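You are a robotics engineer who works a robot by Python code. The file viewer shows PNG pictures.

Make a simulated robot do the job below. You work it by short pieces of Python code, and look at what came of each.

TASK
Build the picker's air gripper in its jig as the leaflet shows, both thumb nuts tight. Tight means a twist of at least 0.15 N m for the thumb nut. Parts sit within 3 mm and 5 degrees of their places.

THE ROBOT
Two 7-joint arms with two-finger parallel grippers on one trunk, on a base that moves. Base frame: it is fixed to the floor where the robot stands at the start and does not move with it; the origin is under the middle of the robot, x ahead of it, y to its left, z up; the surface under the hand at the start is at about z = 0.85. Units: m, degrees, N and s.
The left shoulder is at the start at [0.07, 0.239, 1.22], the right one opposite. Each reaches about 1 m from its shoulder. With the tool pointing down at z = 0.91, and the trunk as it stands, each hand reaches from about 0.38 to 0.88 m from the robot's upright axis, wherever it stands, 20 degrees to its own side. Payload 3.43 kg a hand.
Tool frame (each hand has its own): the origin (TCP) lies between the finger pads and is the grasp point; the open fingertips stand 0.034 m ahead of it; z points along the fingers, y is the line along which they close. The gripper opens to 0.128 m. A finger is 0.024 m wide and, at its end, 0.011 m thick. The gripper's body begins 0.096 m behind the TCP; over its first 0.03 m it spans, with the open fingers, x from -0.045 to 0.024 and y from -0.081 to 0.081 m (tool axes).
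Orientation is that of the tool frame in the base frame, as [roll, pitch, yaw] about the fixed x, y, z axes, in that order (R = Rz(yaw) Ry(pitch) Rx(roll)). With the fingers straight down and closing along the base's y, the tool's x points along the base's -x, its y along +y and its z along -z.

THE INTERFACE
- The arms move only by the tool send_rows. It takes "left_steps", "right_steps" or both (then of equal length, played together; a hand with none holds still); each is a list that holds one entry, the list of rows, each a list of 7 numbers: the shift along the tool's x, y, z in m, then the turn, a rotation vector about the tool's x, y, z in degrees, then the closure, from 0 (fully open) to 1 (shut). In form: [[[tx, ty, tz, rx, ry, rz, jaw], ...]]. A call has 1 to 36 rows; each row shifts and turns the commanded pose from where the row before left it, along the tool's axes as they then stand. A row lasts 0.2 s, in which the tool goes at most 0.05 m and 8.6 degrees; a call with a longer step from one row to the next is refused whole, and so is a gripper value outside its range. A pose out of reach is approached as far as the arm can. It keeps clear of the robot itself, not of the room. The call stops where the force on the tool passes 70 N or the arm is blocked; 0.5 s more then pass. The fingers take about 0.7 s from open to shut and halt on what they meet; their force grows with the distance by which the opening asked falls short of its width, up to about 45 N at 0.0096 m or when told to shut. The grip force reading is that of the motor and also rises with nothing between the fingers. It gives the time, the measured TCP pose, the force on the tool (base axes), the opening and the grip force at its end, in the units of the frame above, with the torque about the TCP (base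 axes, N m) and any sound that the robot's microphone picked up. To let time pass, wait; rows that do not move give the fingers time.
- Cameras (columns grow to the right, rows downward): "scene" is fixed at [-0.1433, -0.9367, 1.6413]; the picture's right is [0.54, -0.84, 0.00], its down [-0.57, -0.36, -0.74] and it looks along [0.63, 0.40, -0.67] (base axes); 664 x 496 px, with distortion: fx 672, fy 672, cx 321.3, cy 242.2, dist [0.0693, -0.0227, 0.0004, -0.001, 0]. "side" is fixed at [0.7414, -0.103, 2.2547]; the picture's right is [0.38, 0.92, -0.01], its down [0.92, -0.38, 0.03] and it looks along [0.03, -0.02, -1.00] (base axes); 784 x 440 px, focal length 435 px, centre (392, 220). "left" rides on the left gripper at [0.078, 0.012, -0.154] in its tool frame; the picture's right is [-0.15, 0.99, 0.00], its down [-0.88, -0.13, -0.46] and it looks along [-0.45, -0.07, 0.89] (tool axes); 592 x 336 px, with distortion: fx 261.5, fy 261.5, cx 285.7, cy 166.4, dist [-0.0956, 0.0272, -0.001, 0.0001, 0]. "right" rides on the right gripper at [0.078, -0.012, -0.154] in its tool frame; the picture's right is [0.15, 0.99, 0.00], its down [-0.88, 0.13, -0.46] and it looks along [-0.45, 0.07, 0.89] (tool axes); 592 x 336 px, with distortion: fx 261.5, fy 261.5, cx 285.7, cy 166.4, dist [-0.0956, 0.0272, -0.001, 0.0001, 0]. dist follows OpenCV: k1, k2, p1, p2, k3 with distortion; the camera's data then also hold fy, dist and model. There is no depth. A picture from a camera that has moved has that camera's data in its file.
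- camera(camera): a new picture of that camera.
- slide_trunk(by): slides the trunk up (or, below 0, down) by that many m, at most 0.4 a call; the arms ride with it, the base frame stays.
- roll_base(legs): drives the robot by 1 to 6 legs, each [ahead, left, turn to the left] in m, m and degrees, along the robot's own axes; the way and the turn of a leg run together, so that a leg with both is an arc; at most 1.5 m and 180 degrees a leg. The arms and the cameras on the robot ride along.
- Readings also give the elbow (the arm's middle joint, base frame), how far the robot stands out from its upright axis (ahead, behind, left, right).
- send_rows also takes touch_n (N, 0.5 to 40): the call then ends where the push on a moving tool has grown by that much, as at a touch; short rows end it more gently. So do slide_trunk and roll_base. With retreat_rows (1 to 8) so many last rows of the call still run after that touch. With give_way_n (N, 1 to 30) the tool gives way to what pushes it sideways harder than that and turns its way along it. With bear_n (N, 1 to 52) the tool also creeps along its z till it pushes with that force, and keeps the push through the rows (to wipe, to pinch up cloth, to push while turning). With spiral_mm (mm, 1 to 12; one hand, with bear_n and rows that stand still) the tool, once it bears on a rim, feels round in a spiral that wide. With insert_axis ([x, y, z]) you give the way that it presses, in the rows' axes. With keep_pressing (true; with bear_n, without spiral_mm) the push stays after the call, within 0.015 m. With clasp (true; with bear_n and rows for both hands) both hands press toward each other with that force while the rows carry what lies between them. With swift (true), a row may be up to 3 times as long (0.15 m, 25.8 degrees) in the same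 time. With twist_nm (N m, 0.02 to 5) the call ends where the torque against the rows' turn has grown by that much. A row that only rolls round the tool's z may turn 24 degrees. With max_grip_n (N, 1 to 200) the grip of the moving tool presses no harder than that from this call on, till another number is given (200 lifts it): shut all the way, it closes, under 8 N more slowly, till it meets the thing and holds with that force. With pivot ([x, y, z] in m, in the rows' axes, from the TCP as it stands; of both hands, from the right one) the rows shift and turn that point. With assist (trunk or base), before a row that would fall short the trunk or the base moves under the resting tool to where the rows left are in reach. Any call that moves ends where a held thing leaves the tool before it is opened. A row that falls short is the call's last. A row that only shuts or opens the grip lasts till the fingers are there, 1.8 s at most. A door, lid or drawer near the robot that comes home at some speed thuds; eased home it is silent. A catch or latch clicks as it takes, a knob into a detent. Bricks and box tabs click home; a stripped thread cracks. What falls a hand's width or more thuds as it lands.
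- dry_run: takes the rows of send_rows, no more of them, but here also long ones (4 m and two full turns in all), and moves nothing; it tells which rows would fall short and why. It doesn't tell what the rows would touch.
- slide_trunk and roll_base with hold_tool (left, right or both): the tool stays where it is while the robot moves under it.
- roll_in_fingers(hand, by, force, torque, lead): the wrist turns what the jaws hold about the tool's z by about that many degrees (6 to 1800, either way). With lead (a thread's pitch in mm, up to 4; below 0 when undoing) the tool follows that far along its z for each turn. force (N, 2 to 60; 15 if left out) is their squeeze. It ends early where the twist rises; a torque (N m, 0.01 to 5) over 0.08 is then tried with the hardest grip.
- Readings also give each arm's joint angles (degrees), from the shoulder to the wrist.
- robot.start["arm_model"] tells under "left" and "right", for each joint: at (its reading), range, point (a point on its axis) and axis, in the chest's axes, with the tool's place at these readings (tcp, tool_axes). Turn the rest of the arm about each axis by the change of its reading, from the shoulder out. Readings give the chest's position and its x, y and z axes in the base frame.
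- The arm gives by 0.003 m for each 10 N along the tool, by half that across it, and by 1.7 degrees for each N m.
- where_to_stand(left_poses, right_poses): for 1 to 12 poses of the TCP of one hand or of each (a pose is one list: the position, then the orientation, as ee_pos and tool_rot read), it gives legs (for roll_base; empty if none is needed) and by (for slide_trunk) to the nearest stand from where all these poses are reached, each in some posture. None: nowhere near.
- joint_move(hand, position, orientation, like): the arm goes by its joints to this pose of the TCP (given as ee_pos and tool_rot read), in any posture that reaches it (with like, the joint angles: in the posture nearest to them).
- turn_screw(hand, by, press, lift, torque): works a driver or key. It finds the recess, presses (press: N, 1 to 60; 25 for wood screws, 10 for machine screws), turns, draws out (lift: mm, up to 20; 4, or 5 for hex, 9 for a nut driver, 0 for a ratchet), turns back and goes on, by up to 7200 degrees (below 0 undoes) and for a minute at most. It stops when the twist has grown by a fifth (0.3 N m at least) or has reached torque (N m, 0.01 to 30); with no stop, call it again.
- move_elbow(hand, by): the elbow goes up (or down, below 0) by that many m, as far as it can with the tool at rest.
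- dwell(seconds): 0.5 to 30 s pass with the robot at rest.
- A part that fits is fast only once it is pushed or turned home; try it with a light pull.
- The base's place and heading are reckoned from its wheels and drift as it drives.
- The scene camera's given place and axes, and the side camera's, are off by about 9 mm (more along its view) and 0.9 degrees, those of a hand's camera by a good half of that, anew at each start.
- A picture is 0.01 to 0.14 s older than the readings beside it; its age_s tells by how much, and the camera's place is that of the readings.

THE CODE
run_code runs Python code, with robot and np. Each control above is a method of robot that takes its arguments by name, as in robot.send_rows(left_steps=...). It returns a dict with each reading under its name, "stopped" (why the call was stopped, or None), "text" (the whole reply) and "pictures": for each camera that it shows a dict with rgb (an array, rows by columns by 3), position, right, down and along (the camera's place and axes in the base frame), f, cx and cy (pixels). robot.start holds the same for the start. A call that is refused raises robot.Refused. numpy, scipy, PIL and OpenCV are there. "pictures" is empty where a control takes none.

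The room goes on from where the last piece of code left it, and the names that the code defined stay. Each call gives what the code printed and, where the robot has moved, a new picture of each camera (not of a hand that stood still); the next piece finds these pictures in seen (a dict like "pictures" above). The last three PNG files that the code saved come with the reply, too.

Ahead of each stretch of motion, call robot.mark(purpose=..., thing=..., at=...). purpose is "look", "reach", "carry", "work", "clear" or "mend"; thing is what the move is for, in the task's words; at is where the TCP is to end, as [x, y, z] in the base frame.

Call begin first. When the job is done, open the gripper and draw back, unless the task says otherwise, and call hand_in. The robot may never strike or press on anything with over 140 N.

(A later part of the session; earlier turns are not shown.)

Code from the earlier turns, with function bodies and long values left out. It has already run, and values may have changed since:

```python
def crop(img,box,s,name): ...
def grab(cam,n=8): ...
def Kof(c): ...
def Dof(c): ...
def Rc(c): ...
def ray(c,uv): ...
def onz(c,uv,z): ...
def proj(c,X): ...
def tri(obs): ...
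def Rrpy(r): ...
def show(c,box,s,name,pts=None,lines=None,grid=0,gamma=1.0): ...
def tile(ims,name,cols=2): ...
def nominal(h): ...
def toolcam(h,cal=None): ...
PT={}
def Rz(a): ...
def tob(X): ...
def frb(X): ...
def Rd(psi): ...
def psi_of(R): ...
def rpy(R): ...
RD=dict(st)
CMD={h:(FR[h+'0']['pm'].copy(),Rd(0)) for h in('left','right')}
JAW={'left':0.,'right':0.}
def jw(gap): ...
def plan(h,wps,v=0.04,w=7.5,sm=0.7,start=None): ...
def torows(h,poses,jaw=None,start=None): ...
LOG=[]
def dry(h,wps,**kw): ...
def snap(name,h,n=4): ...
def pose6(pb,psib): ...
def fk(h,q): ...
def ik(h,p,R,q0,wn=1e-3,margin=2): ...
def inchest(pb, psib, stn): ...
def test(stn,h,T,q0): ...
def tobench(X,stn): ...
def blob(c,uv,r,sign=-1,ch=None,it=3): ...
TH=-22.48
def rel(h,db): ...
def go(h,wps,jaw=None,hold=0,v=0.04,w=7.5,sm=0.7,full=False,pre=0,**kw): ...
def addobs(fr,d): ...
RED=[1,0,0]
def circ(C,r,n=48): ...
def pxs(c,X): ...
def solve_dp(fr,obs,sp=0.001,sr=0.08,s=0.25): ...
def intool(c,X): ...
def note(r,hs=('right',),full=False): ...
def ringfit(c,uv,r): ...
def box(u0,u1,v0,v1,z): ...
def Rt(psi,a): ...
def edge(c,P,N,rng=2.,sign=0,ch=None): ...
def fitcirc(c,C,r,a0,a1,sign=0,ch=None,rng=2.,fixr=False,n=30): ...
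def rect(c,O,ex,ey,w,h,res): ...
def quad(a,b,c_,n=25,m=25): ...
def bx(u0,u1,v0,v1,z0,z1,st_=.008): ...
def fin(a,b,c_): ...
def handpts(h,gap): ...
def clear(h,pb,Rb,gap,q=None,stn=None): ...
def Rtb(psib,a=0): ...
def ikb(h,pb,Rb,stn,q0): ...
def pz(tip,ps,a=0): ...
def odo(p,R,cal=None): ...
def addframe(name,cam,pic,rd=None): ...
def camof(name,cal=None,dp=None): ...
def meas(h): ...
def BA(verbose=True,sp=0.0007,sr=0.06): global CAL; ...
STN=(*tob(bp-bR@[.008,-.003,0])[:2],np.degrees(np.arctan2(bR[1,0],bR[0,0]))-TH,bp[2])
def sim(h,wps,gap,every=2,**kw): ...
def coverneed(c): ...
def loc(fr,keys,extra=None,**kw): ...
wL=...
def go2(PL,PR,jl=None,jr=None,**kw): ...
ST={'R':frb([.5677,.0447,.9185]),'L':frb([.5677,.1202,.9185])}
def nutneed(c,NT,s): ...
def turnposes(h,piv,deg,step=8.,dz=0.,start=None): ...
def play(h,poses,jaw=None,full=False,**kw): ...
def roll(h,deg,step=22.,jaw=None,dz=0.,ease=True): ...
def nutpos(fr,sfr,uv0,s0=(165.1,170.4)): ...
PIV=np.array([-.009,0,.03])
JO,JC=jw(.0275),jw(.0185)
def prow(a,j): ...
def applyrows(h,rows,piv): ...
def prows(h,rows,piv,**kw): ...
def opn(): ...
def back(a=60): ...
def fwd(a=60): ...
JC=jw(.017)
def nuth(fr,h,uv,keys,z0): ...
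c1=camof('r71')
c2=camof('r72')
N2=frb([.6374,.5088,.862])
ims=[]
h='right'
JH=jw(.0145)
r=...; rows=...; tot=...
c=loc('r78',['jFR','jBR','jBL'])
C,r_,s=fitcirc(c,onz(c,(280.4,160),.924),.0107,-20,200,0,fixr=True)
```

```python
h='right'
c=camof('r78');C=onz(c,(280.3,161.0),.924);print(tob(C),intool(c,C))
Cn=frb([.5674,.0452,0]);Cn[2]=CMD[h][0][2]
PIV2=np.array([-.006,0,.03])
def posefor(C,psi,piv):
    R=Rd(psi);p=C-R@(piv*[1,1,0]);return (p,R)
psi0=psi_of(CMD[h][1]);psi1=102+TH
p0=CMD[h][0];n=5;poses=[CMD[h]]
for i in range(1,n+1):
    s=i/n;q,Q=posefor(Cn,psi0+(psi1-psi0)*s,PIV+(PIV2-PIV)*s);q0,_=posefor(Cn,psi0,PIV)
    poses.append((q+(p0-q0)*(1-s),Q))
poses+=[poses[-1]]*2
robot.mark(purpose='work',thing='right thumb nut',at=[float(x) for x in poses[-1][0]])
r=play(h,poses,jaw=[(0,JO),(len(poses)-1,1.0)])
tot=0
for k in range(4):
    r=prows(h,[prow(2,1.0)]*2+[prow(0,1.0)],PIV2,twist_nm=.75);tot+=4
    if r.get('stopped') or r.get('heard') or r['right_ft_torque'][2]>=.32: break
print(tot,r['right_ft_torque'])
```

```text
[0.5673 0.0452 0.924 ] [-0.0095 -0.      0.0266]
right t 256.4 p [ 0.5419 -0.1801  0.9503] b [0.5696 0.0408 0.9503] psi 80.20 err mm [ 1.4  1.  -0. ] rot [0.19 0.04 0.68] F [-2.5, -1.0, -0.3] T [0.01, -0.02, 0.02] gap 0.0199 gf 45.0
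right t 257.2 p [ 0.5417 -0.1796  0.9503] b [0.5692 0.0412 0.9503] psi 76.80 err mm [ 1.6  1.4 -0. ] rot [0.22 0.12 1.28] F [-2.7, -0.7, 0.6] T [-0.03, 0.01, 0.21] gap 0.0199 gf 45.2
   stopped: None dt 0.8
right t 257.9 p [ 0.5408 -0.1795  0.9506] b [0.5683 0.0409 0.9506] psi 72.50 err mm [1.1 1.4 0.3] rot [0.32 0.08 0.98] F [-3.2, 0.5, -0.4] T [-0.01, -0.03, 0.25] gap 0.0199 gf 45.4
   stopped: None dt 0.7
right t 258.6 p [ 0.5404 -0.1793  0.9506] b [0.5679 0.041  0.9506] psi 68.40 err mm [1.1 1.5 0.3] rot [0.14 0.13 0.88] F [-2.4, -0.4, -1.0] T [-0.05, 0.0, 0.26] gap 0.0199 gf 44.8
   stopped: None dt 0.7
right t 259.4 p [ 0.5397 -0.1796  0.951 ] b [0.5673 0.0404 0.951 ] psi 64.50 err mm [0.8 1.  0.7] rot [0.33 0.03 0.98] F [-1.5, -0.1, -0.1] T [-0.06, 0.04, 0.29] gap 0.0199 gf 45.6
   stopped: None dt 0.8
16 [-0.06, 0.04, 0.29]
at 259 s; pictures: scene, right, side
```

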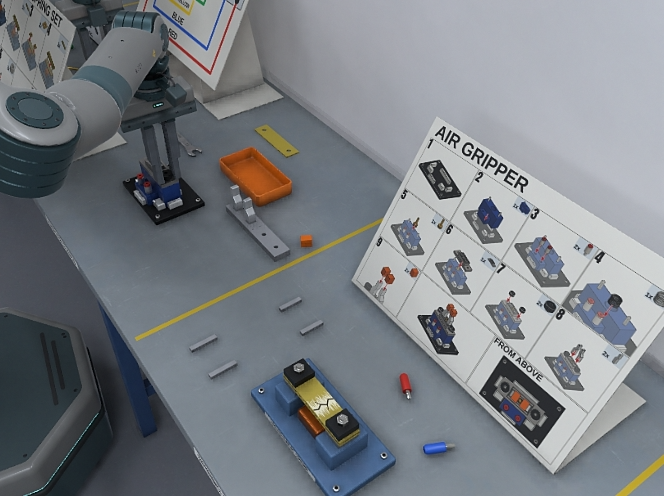

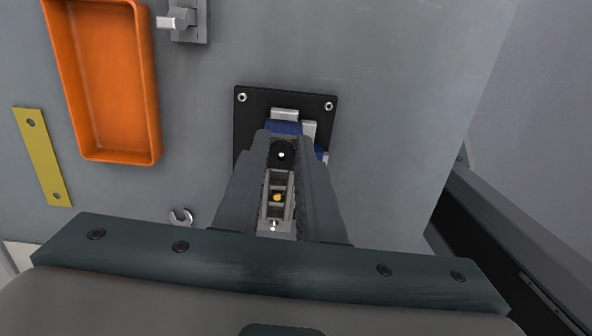

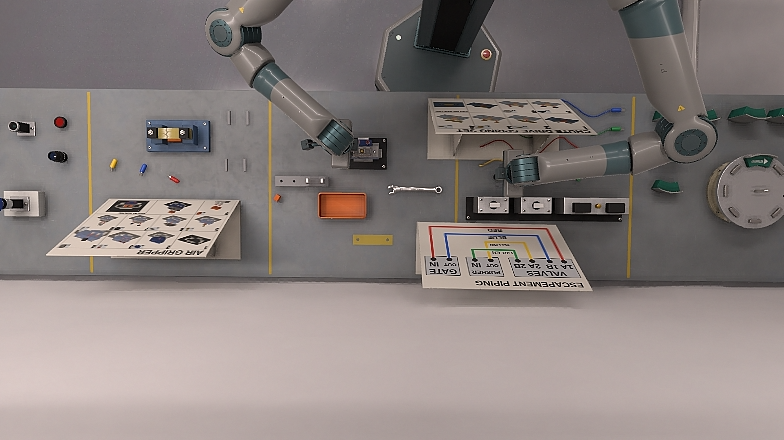

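```python
h='right'
wait=frb([.655,-.15,1.02])
robot.mark(purpose='clear',thing='right thumb nut',at=[float(x) for x in wait])
p,R=CMD[h]
wps=[(p+frb([0,-.002,.035]),R,.02),(frb([.60,-.04,1.02]),45+TH),(wait,0+TH)]
r=go(h,wps,jaw=[(0,jw(.032))],pre=1,sm=.6)
c=snap('r79','right');addframe('s79','scene',grab('scene'))
cl=snap('l80','left')
b=blob(cl,(276.8,133.5),3.4,-1);print(b)
for z in(.860,.862,.864):
    C,r_,s=fitcirc(cl,onz(cl,b,z),.0107,100,420,0);print(z,tob(C),round(r_,5),round(s,3),intool(cl,C))
print(tob(cl['tp']),tob(CMD['left'][0]))
show(camof('s79'),(135,145,195,205),14,'b.png',gamma=.55,grid=10)
```

```text
right t 263.5 p [ 0.5509 -0.3885  1.0208] b [ 0.6576 -0.1484  1.0208] psi -21.90 err mm [3.  0.5 0.8] rot [ 0.21 -0.23  0.58] F [-0.2, -0.2, 0.6] T [0.0, -0.04, -0.01] gap 0.0318 gf 0.1
r79 cam-vs-reading mm [ 0.1 -0.1 -1.1] [-0.14  0.02 -0.07]
l80 cam-vs-reading mm [-1.3 -0.6  1.1] [ 0.04  0.08 -0.05]
(277.33, 133.26)
0.86 [0.6369 0.5093 0.86  ] 0.0109 0.434 [-0.0008 -0.0029  0.0651]
0.862 [0.637 0.51  0.862] 0.0108 0.425 [-0.0001 -0.0027  0.0631]
0.864 [0.6372 0.5108 0.864 ] 0.0107 0.424 [ 0.0006 -0.0026  0.0611]
[0.6395 0.5102 0.9251] [0.6401 0.509  0.925 ]
at 264 s; pictures: scene, right, side, b.png
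```

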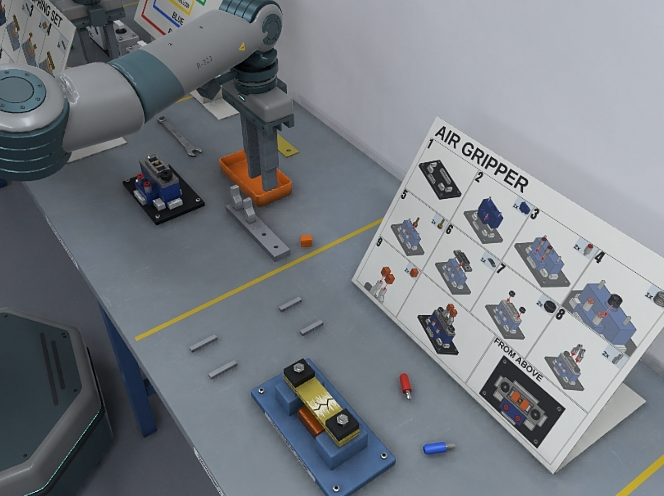

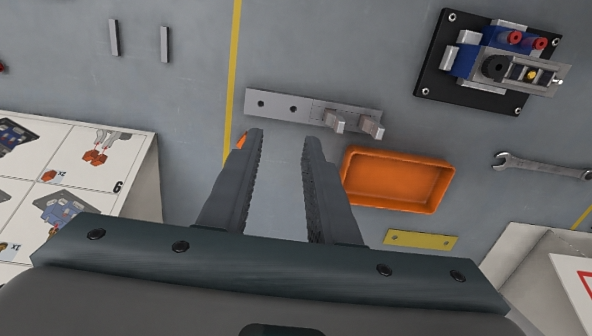

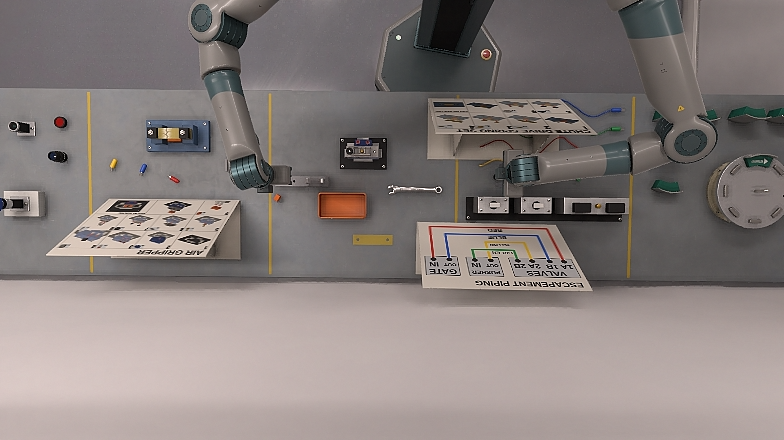

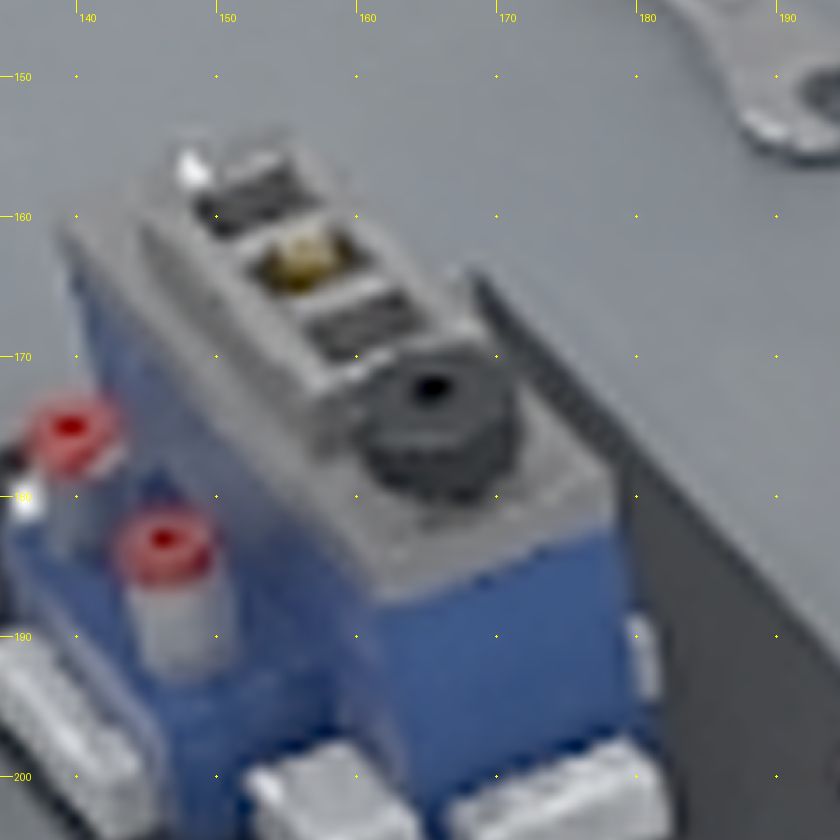

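```python
c=camof('r79');c=loc('r79',['jFR','jBR','jFL','fR','fL'])
cs=camof('s79')
X=nutpos('r79','s79',blob(c,(497.5,66.5),2.6),(165.4,172.2))
L=[proj(c,circ(np.r_[X[:2],z],.0107)) for z in(X[2],.911)]
tile([show(c,(465,35,535,100),11,None,gamma=.55,grid=10),show(c,(465,35,535,100),11,None,gamma=.55,lines=L)],'a.png',2)
L=[proj(cs,circ(np.r_[X[:2],z],.0107)) for z in(X[2],.911)]
show(cs,(150,160,185,195),20,'b.png',gamma=.55,lines=L)
print([ (tob(w[0]).round(3).tolist(),w[1]) for w in wL])
```

```text
r79 dp [-0.53  0.78 -2.02] [ 0.02 -0.02  0.02] res {'jFR': [-0.26, -0.23], 'jBR': [-0.2, 0.12], 'jFL': [-0.42, -0.22], 'fR': [0.35, 0.14], 'fL': [0.43, 0.25]}
  tcp b [ 0.6568 -0.1479  1.0182] minus CMD [ 1.8  2.1 -1.8] psi -21.92
r79 (165.34, 172.44) [0.5664 0.0427 0.926 ] [0.0002 0.0002] tool [0.0888 0.191  0.0927]
[([0.569, 0.082, 0.988], -22.31), ([0.62, 0.17, 1.05], -62.480000000000004), ([0.652, 0.3, 1.06], -112.48), ([0.648, 0.509, 1.03], -112.48), ([0.64, 0.509, 0.925], -112.48)]
at 264 s; pictures: a.png, b.png
```

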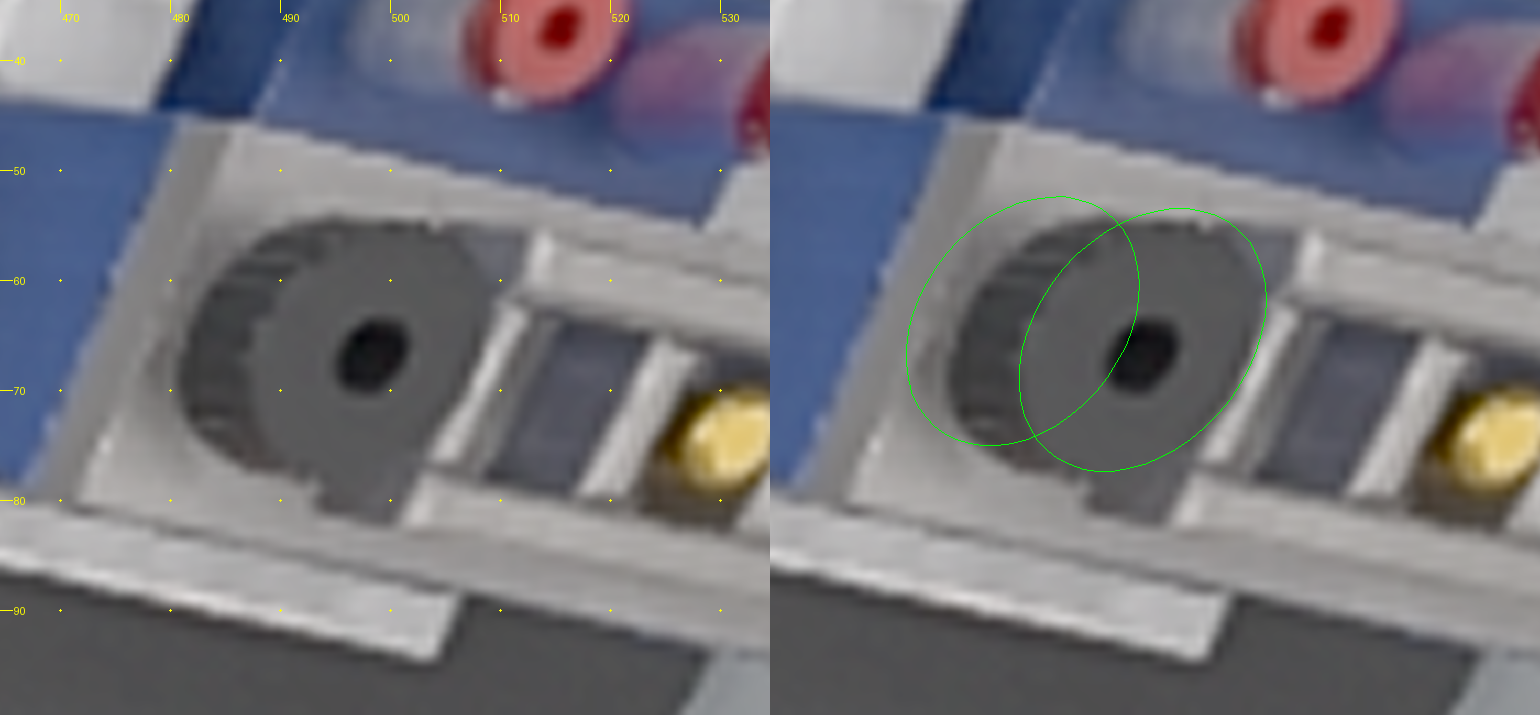

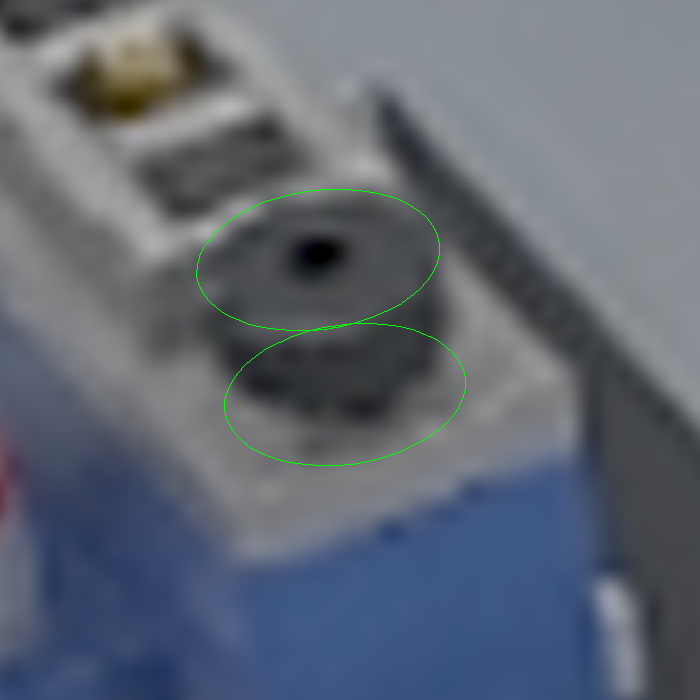

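```python
h='left'
cl=camof('l80')
tgt=CMD[h][0]+frb([-.0025,-.0001,-.0348])
robot.mark(purpose='reach',thing='left thumb nut',at=[float(x) for x in tgt])
r=go(h,[(tgt+[0,0,.012],CMD[h][1],.012),(tgt,CMD[h][1],.005)],jaw=jw(.032),sm=.5)
c=snap('l81','left')
b=blob(c,proj(c,frb([.637,.510,.862]))[0],4,-1);print(b)
for z in(.860,.862,.864):
    C,r_,s=fitcirc(c,onz(c,b,z),.0107,100,420,0);print(z,tob(C),round(r_,5),round(s,3),intool(c,C))
X,e=tri([(camof('l80'),(277.0,133.4)),(camof('l9'),(277,133.7)),(c,b)]);print(tob(X),e,intool(c,X))
show(c,(235,110,325,190),10,'a.png',gamma=.55,grid=10,pts=[b])
```

```text
left t 265.2 p [0.7845 0.2271 0.8909] b [0.6381 0.5098 0.8909] psi -112.50 err mm [0.8 0.6 0.7] rot [-0.16 -0.08 -0.02] F [-0.4, -0.1, -0.4] T [-0.01, -0.02, 0.0] gap 0.0321 gf 0.0
l81 cam-vs-reading mm [-0.6  0.   0. ] [ 0.07  0.02 -0.  ]
(280.39, 149.57)
0.86 [0.6379 0.5087 0.86  ] 0.01087 0.404 [-0.001   0.0001  0.0309]
0.862 [0.6381 0.5095 0.862 ] 0.01072 0.399 [-0.0001  0.0002  0.0289]
0.864 [0.6382 0.5104 0.864 ] 0.01059 0.395 [0.0007 0.0004 0.0269]
[0.6374 0.5093 0.8619] [0.0007550861412731045, 0.00028442566231009266, 0.0006818091900041625] [-0.0003 -0.0005  0.029 ]
at 265 s; pictures: scene, left, side, a.png
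```

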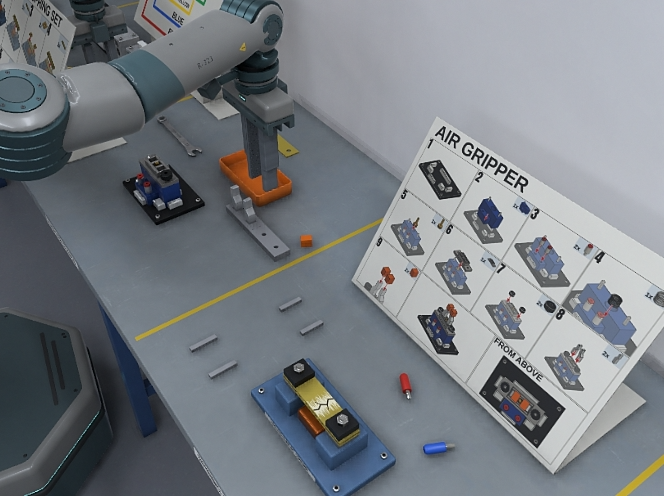

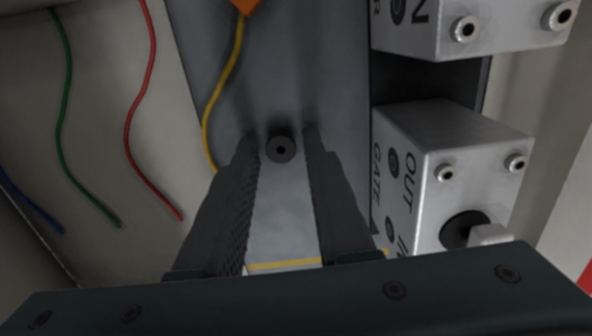

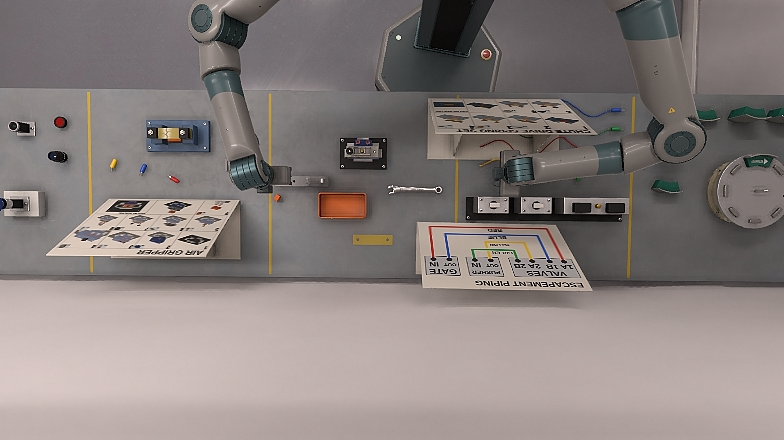

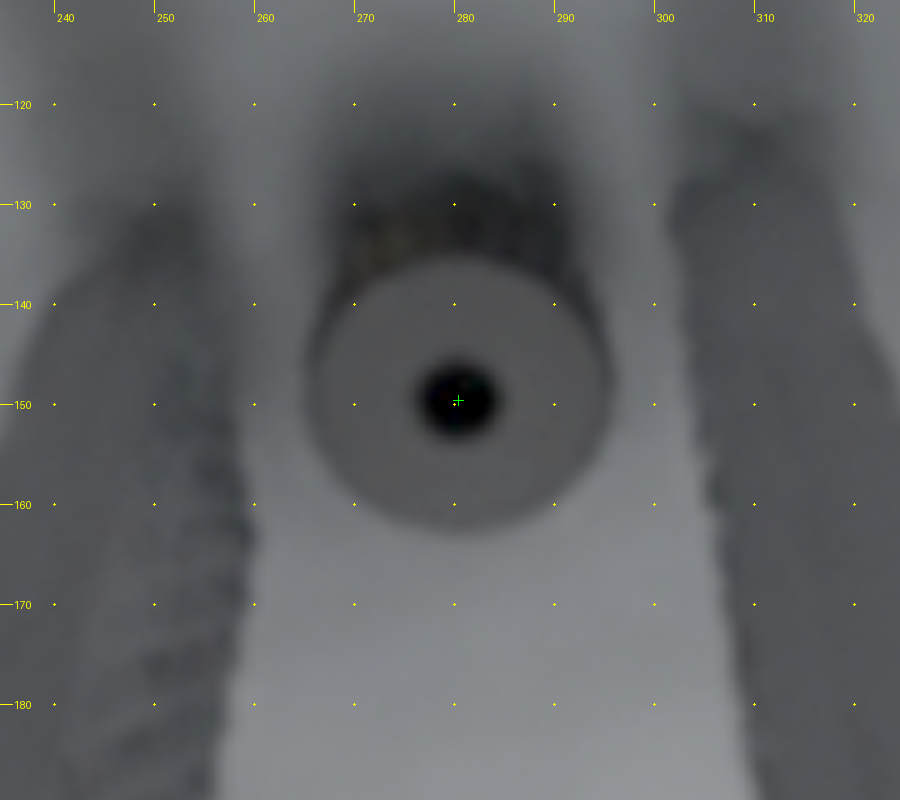

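```python
h='left'
p,R=CMD[h]
wC=[(p+frb([0,0,.03]),R,.015),(frb([.648,.509,1.03]),-90+TH),(frb([.652,.30,1.06]),-85+TH),(frb([.615,.17,1.045]),-25+TH),(frb([.568,.1203,1.015]),22+TH),(frb([.568,.1203,.9955]),32+TH,.015)]
sim(h,wC,.02,every=2)
poses=plan(h,wC);print(len(poses))
rows=torows(h,poses,jw(.0145))
print(robot.dry_run(left_steps=[rows[:36]])['text'])
# room while the wrist turns on the stud
q=np.array(RD['left_joint angles'])
for p_,R_ in poses: q,e=ikb(h,tob(p_),Rz(-TH)@R_,STN,q)
for pb in range(30,-230,-40):
    Rb=Rz(-TH)@Rd(pb+TH);q,e=ikb(h,[.568,.1203,.957],Rb,STN,q);print(pb,'e%.0f'%e,clear(h,np.array([.568,.1203,.957]),Rb,.03,q,STN))
```

```text
0 [0.638 0.509 0.895] e0 chute 41 valve 34 | arm chute 44 q [  70.   42. -107.  106.   65.  -66.   -8.] elbow [0.57 0.8  1.28]
2 [0.639 0.509 0.928] e0 chute 45 valve 33 | arm chute 63 q [  73.   43. -106.  109.   68.  -69.   -8.] elbow [0.57 0.81 1.3 ]
4 [0.645 0.507 0.998] e0 chute 36 valve 35 | arm chute 115 q [  79.   45. -103.  114.   74.  -74.   -8.] elbow [0.57 0.82 1.33]
6 [0.649 0.461 1.036] e0 chute 46 valve 56 | arm  q [  82.   40. -101.  113.   78.  -78.   -3.] elbow [0.59 0.79 1.35]
8 [0.65  0.384 1.048] e0 chute 53 valve 71 | arm  q [ 83.  29. -99. 108.  80. -80.   3.] elbow [0.62 0.71 1.35]
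10 [0.651 0.311 1.058] e0 chute 59 | arm  q [ 83.  20. -98. 101.  82. -81.   9.] elbow [0.63 0.64 1.35]
12 [0.644 0.271 1.057] e0 chute 54 | arm  q [ 82.  15. -97.  97.  82. -82.  22.] elbow [0.63 0.6  1.34]
14 [0.635 0.239 1.053] e0 chute 74 | arm  q [ 81.  11. -96.  94.  81. -83.  38.] elbow [0.63 0.57 1.34]
16 [0.626 0.207 1.049] e0 chute 74 | arm  q [ 80.   6. -96.  91.  80. -84.  54.] elbow [0.63 0.54 1.33]
18 [0.616 0.176 1.045] e0 chute 76 | arm  q [ 79.   2. -95.  87.  79. -84.  69.] elbow [0.62 0.51 1.32]
20 [0.603 0.157 1.037] e0 chute 82 | arm  q [ 78.  -0. -94.  85.  78. -85.  84.] elbow [0.61 0.49 1.31]
22 [0.588 0.141 1.028] e0 chute 86 | arm  q [ 76.  -3. -94.  84.  76. -85. 100.] elbow [0.6  0.48 1.3 ]
24 [0.574 0.126 1.018] e0  | arm chute 109 q [ 74.  -5. -94.  83.  75. -86. 116.] elbow [0.6  0.46 1.29]
26 [0.568 0.12  1.   ] e0  | arm chute 92 q [ 72.  -6. -94.  81.  72. -86. 128.] elbow [0.59 0.46 1.27]
27 [0.568 0.12  0.996] e0  | arm chute 88 q [ 71.  -6. -94.  81.  72. -86. 131.] elbow [0.59 0.46 1.27]
28
every row is in reach
30 e0  | arm chute 58 q [ 68.  -6. -96.  78.  70. -83. 127.] elbow [0.58 0.45 1.25]
-10 e0  | arm chute 66 q [ 71.  -7. -99.  78.  73. -80.  88.] elbow [0.58 0.45 1.26]
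-50 e0 chute 56 | arm chute 72 q [  73.   -7. -102.   78.   76.  -77.   49.] elbow [0.59 0.45 1.28]
-90 e0 chute 53 | arm chute 77 q [  75.   -8. -105.   78.   78.  -75.    9.] elbow [0.59 0.44 1.29]
-130 e0  | arm chute 82 q [  76.   -8. -107.   78.   80.  -73.  -30.] elbow [0.59 0.44 1.3 ]
-170 e0  | arm chute 85 q [  78.   -8. -109.   78.   81.  -71.  -70.] elbow [0.59 0.44 1.31]
-210 e0  | arm chute 88 q [  79.   -9. -110.   78.   83.  -70. -110.] elbow [0.59 0.44 1.31]
at 265 s; pictures: scene, side
```

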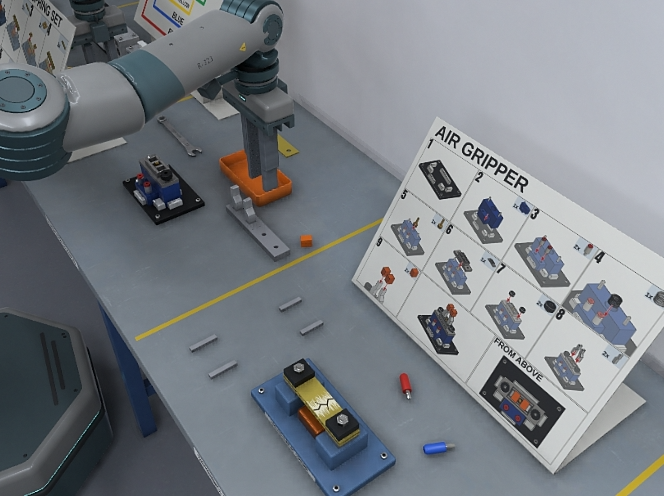

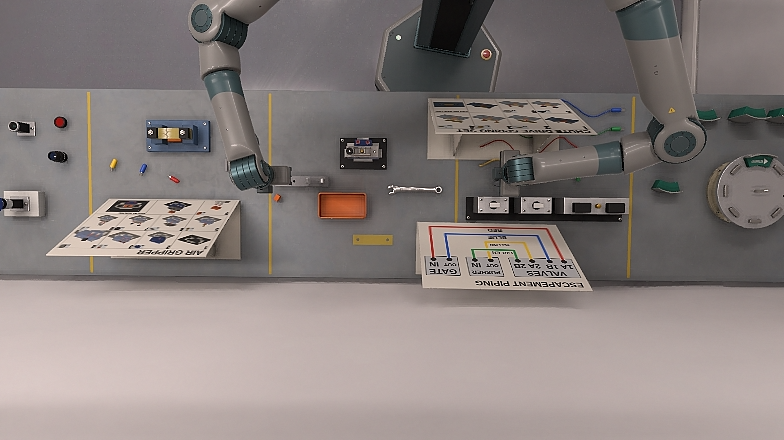

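```python
print(type(LOG),len(LOG),type(LOG[-1]))
last=None
for r_ in LOG:
    try:
        e=tuple(r_['left_joint angles'])
        if last is None or np.abs(np.array(e)-last).max()>3:
            print(r_['time'],e,r_['left_elbow'],r_['left_ee_pos'],r_['left_tool_rot'][2]);last=np.array(e)
    except Exception as ex: pass
print(robot.start['arm_model']['left']['range'])
```

```text
<class 'list'> 82 <class 'dict'>
6.6 (91.4, 26.5, -65.5, 92.2, 92.2, -115.0, 66.4) [0.4638, 0.4033, 1.2488] [0.6232, 0.1367, 1.1582] 180.0
90.6 (70.5, 47.3, -88.4, 52.2, 87.2, -71.6, -17.7) [0.8189, 0.5692, 1.3025] [1.1001, 0.4017, 0.9556] 125.4
92.2 (66.3, 42.2, -87.2, 44.3, 87.1, -68.2, -20.2) [0.8205, 0.537, 1.2687] [1.0978, 0.3875, 0.9053] 126.0
93.6 (64.6, 40.1, -86.4, 40.0, 87.3, -66.8, -22.6) [0.8137, 0.5248, 1.2564] [1.0981, 0.388, 0.8835] 126.0
101.9 (71.8, -11.4, -97.6, 73.4, 73.7, -81.2, 97.5) [0.6859, 0.1719, 1.2696] [0.5565, -0.1394, 0.9712] 158.7
105.3 (69.4, -11.9, -99.6, 69.7, 72.4, -78.4, 95.5) [0.6799, 0.1719, 1.2547] [0.5609, -0.1394, 0.9389] 158.7
113.1 (72.6, 43.3, -106.3, 109.6, 66.9, -68.4, -7.1) [0.8228, 0.5404, 1.2982] [0.7829, 0.2318, 0.9245] 68.7
265.2 (69.4, 42.1, -106.9, 106.6, 64.3, -66.1, -7.3) [0.8179, 0.5356, 1.2758] [0.7805, 0.2317, 0.8908] 68.7
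[[-66.0, 170.0], [-23.0, 147.0], [-147.0, 147.0], [2.0, 144.0], [-164.0, 164.0], [-115.0, 115.0], [-172.0, 172.0]]
at 265 s; pictures: none, as the robot has not moved
```

```python
h='left'
p,R=CMD[h]
wC=[(p+frb([0,0,.03]),R,.015),(frb([.648,.509,1.03]),-90+TH),(frb([.652,.30,1.06]),-85+TH),(frb([.615,.17,1.045]),-45+TH),(frb([.568,.1203,1.015]),-20+TH),(frb([.568,.1203,.9955]),-15+TH,.015)]
robot.mark(purpose='reach',thing='left thumb nut',at=[float(x) for x in p])
r=go(h,[],jaw=jw(.0145),hold=1)
if .0185<r['left_finger_gap']<.023:
    c=snap('l82','left');print(blob(c,(280.4,149.6),4,-1))
    robot.mark(purpose='carry',thing='left thumb nut',at=[float(x) for x in wC[-1][0]])
    r=go(h,wC)
    print(r['left_joint angles'],r['left_elbow'])
    c=snap('l83','left');addframe('s83','scene',grab('scene'))
    show(c,(190,20,400,200),5,'a.png',gamma=.6,grid=10,pts=[proj(c,PT[k])[0] for k in('jFR','jFL','jBR','jBL','fR','fL')]+[proj(c,ST['L'])[0]])
    show(camof('s83'),(115,100,195,195),10,'b.png',gamma=.55,grid=10)
```

```text
left t 265.7 p [0.7847 0.2271 0.8909] b [0.6383 0.5098 0.8909] psi -112.50 err mm [1.  0.6 0.7] rot [-0.03 -0.02 -0.02] F [-0.4, -1.3, 0.3] T [0.01, -0.02, 0.04] gap 0.0203 gf 28.8
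l82 cam-vs-reading mm [-0.6  0.  -0. ] [ 0.01  0.01 -0.01]
(279.95, 149.8)
left t 271.1 p [ 0.5727 -0.1045  0.9952] b [0.5691 0.1224 0.9952] psi -37.70 err mm [ 1.8  1.5 -0.3] rot [-0.21 -0.26 -0.22] F [0.1, -0.7, -0.8] T [0.0, -0.06, -0.02] gap 0.0203 gf 28.3
[74.0, -5.5, -97.0, 83.1, 74.3, -82.7, 85.8] [0.7213, 0.1996, 1.2839]
l83 cam-vs-reading mm [-1.1 -0.1 -0.1] [0.15 0.1  0.08]
at 271 s; pictures: scene, left, side, a.png, b.png
```

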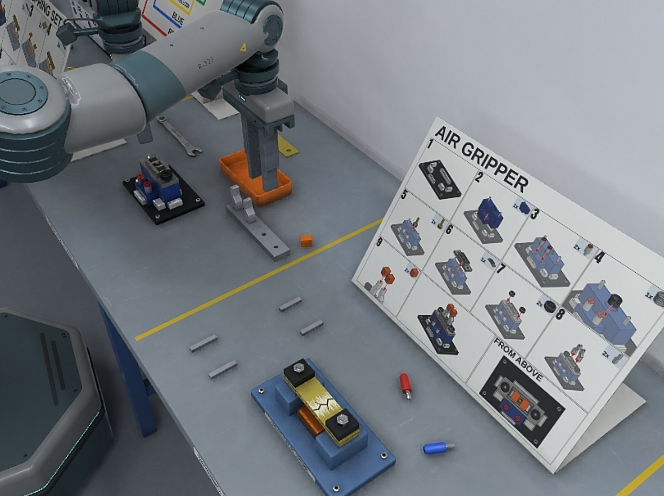

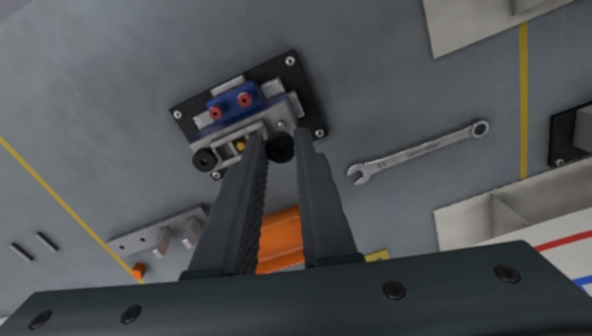

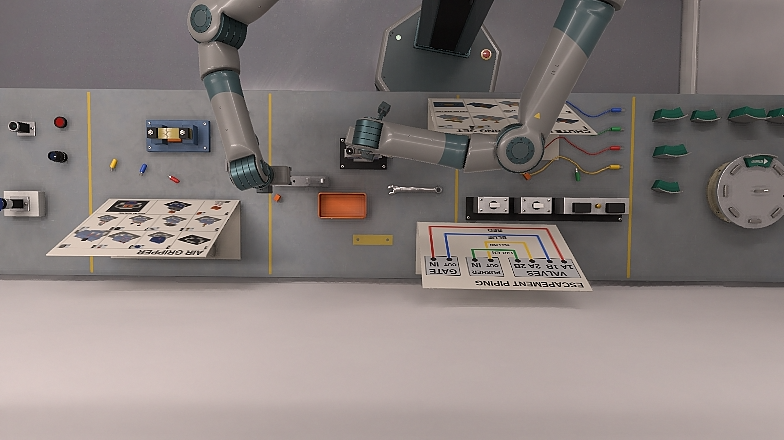

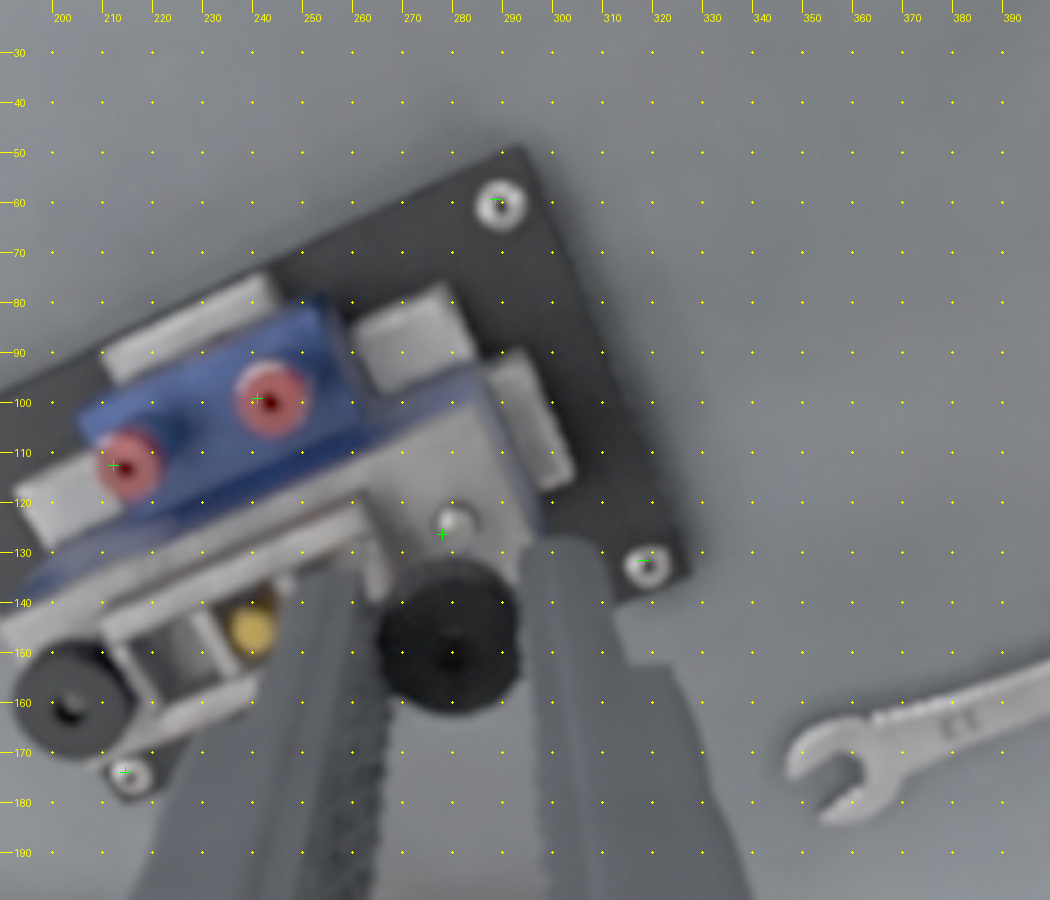

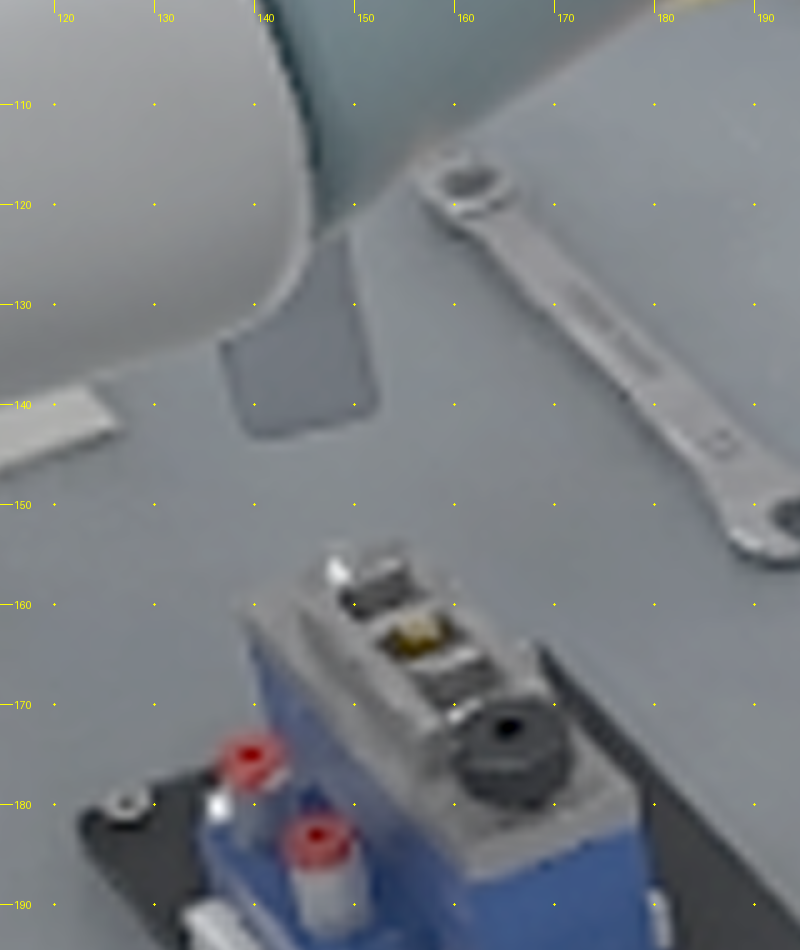

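```python
c=loc('l83',['jFR','jFL','jBR','jBL'])
for k,uv in(('fR',(214.5,113)),('fL',(243.5,100))):
    b=blob(c,uv,2.6,-1,RED,it=4);print(k,b,tob(onz(c,b,PT[k][2])),'was',tob(PT[k]))
b=blob(c,(203.2,161.3),3,-1);print('nutR',b,tob(onz(c,(203.3,161.0),.924)))
b=blob(c,(240,146),4,1,[1,1,-2]);print('pt',b,tob(onz(c,b,.9235)))
r9=camof('r79');S=frb([.568,.1215,.9185])
L=[proj(c,circ(S,.003)),proj(c,circ(S-[0,0,.0078],.0042))]
uv=proj(r9,S)[0];print(uv)
L2=[proj(r9,circ(S,.003)),proj(r9,circ(S-[0,0,.0078],.0042))]
tile([show(c,(266,112,296,166),16,None,gamma=.6,grid=5),show(c,(266,112,296,166),16,None,gamma=.6,lines=L),show(r9,(545,65,575,100),16,None,grid=5,lines=L2)],'a.png',3)
```

```text
l83 dp [-1.58  0.05 -0.55] [0.02 0.04 0.01] res {'jFR': [0.32, -0.33], 'jFL': [-0.08, 0.11], 'jBR': [-0.31, 0.76], 'jBL': [0.12, -0.16]}
  tcp b [0.5671 0.1216 0.9945] minus CMD [-0.9  1.3 -1. ] psi -37.66
fR (214.65, 113.41) [0.5366 0.0688 0.8995] was [0.5368 0.0676 0.8995]
fL (243.66, 100.17) [0.5369 0.0987 0.8992] was [0.5368 0.0975 0.8992]
nutR (202.76, 162.68) [0.5663 0.046  0.924 ]
pt (240.06, 145.81) [0.567  0.0831 0.9235]
[560.4571  81.7117]
at 271 s; pictures: a.png
```

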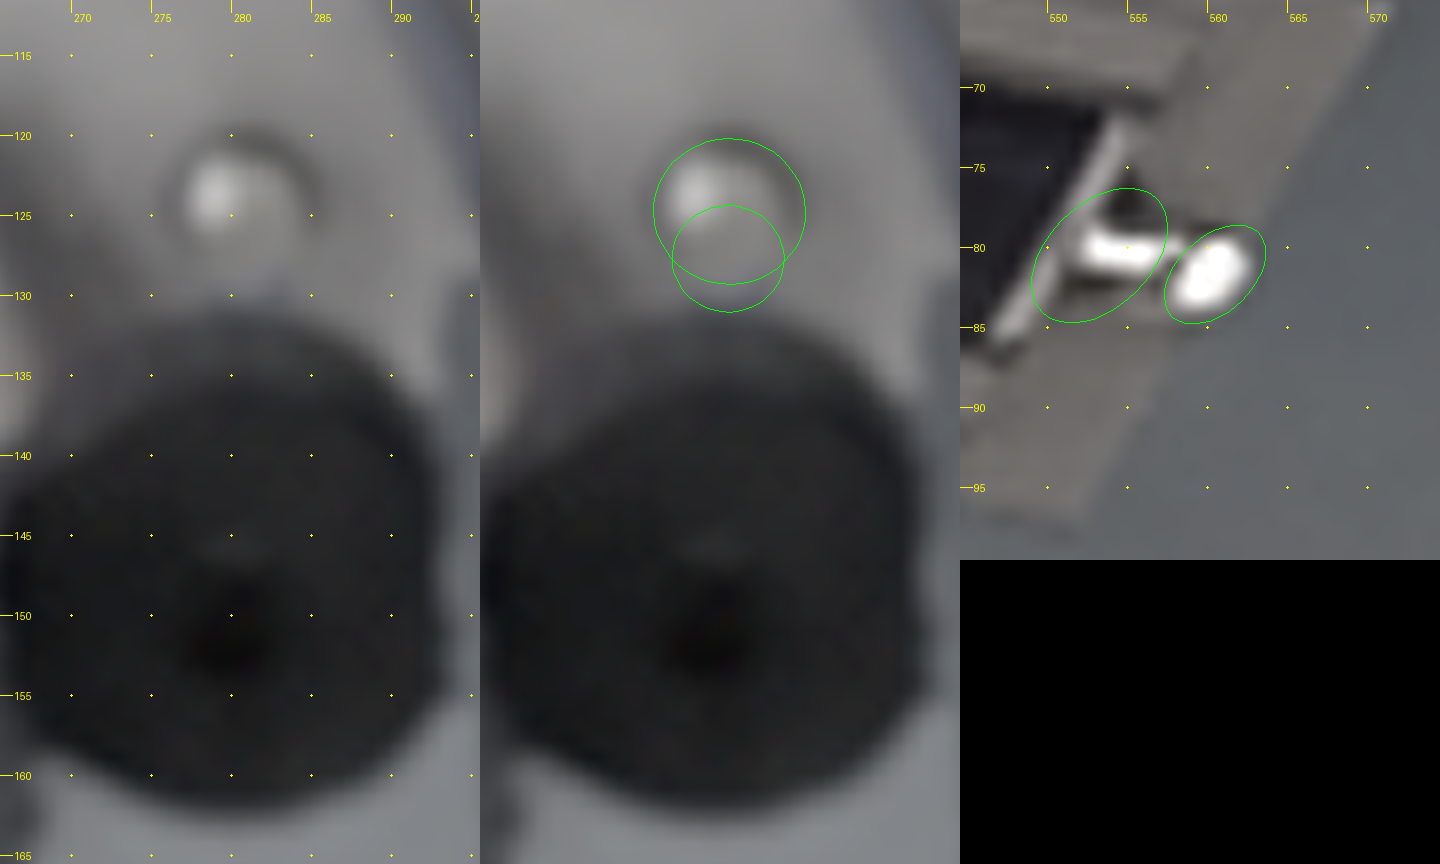

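```python
h='left'
PT['fR']=frb([.5366,.0688,.8995]);PT['fL']=frb([.5369,.0987,.8992]);ST['L']=frb([.5679,.1213,.9187])
c=camof('l83')
P0=onz(c,(279.95,149.8),c['tp'][2]-.029);NT2=intool(c,P0);print('nut in tool',NT2)
need=nutneed(c,NT2,'L');print(need)
tgt=rel(h,[need[0],need[1],.9635-c['tp'][2]])
robot.mark(purpose='carry',thing='left thumb nut',at=[float(x) for x in tgt])
r=go(h,[(tgt+[0,0,.012],CMD[h][1],.012),(tgt,CMD[h][1],.005)],sm=.5)
c=snap('l84','left');c=loc('l84',['jFR','jFL','fR','fL'])
print('need',nutneed(c,NT2,'L'),c['tR'][:,2])
show(c,(190,40,340,200),6,'a.png',gamma=.6,grid=10,pts=[proj(c,PT[k])[0] for k in('jFR','jFL','jBR','jBL','fR','fL')]+[proj(c,ST['L'])[0]])
```

```text
nut in tool [-0.0004 -0.0001  0.029 ]
[ 0.0003 -0.0001 -0.0368]
left t 272.6 p [ 0.5721 -0.104   0.9642] b [0.5684 0.1226 0.9642] psi -37.70 err mm [ 1.   2.2 -0.3] rot [-0.23 -0.12 -0.22] F [-0.1, -0.5, -0.2] T [0.0, 0.03, 0.0] gap 0.0203 gf 28.2
l84 cam-vs-reading mm [-1.2 -0.3  1.6] [ 0.15 -0.05  0.08]
l84 dp [-0.85 -0.54  0.12] [-0.    0.01  0.01] res {'jFR': [0.01, 0.0], 'jFL': [0.05, 0.08], 'fR': [-0.04, 0.02], 'fL': [0.03, -0.1]}
  tcp b [0.5673 0.1215 0.9651] minus CMD [-1.   1.2  0.6] psi -37.66
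need [ 0.0001  0.0001 -0.0074] [ 0.0023 -0.0027 -1.    ]
at 273 s; pictures: scene, left, side, a.png
```

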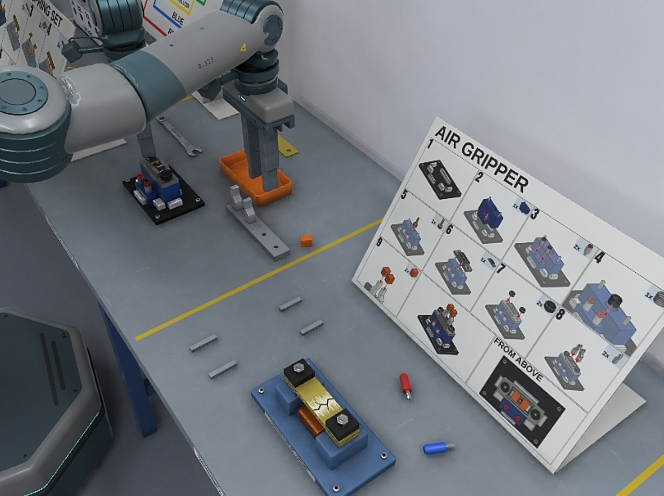

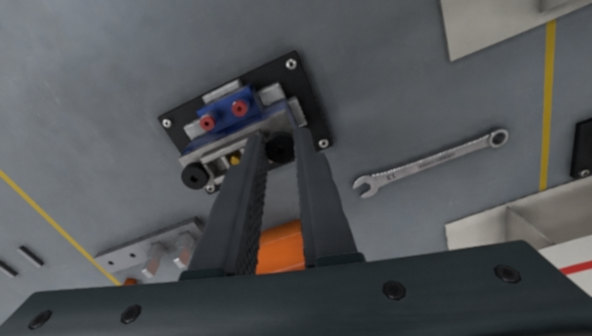

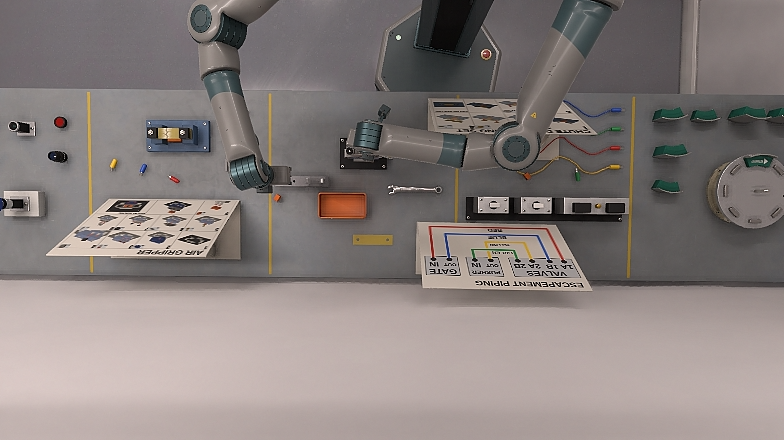

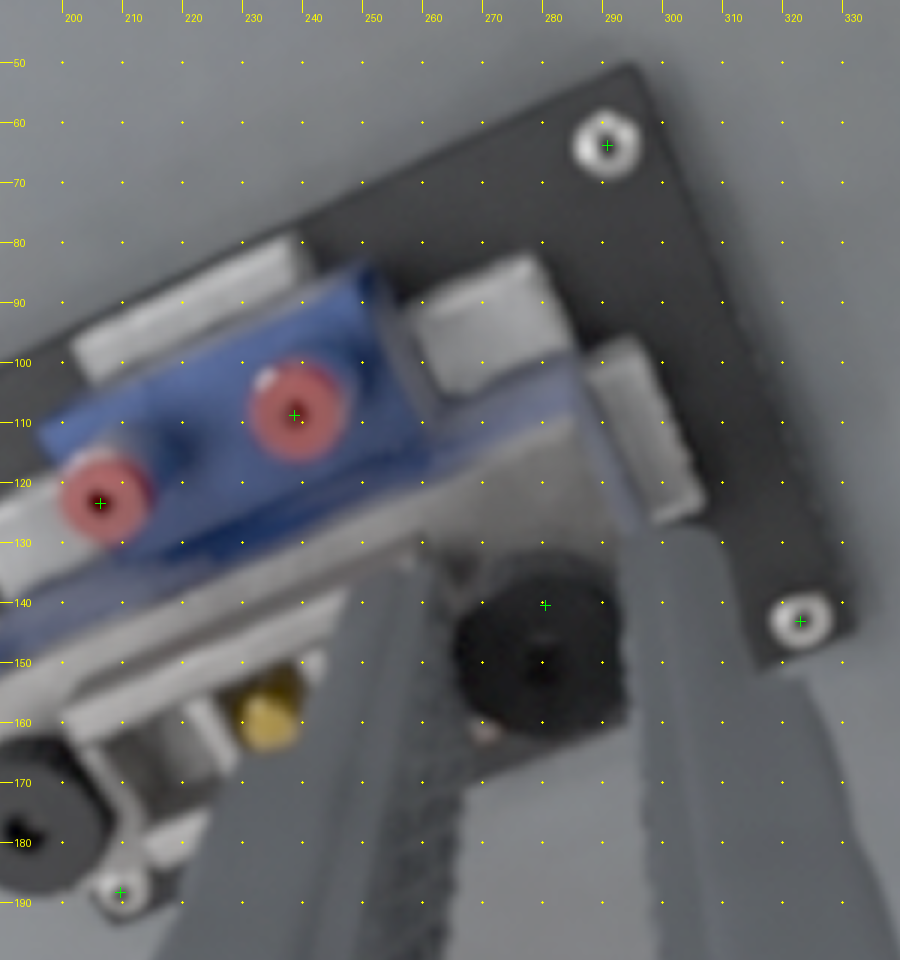

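```python
h='left'
p,R=CMD[h]
robot.mark(purpose='carry',thing='left thumb nut',at=[float(x) for x in p-[0,0,.0055]])
poses=[(p-[0,0,d],R) for d in(.002,.0035,.0047,.0057,.0066,.0075,.0083)]
rows=torows(h,poses)
r=robot.send_rows(left_steps=[rows],touch_n=3);note(r,(h,))
c=snap('l85','left');c=loc('l85',['jFR','jFL','fR','fL'])
print('need',nutneed(c,NT2,'L'),blob(c,(279.95,150.5),3.5,-1),blob(camof('l84'),(279.95,150.5),3.5,-1))
print(r['text'].split('\n')[-3:])
```

```text
left t 274.1 p [ 0.571  -0.1045  0.9582] b [0.5675 0.1218 0.9582] psi -37.70 err mm [-0.1  1.7 -6.3] rot [-0.25  0.02 -0.22] F [-1.0, 0.3, 2.2] T [0.01, 0.08, -0.01] gap 0.0203 gf 28.2
l85 cam-vs-reading mm [ 0.8  0.5 -0.6] [0.07 0.03 0.04]
l85 dp [-0.5  -0.47  0.1 ] [ 0.01  0.01 -0.  ] res {'jFR': [-0.02, 0.1], 'jFL': [0.02, 0.06], 'fR': [-0.0, -0.07], 'fL': [0.03, -0.07]}
  tcp b [0.5675 0.1215 0.9579] minus CMD [-0.7  1.3 -6.5] psi -37.69
need [-0.      0.0001 -0.0002] (280.06, 151.16) (279.74, 151.06)
['stands out: [0.699, 0.299, 0.302, 0.634]', 'chest position: [0.2326, 0.302, 1.4033]', 'chest axes: [[0.8515, -0.5243, -0.0041], [0.5243, 0.8515, 0.0021], [0.0024, -0.0039, 1.0]]']
at 274 s; pictures: scene, left, side
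```

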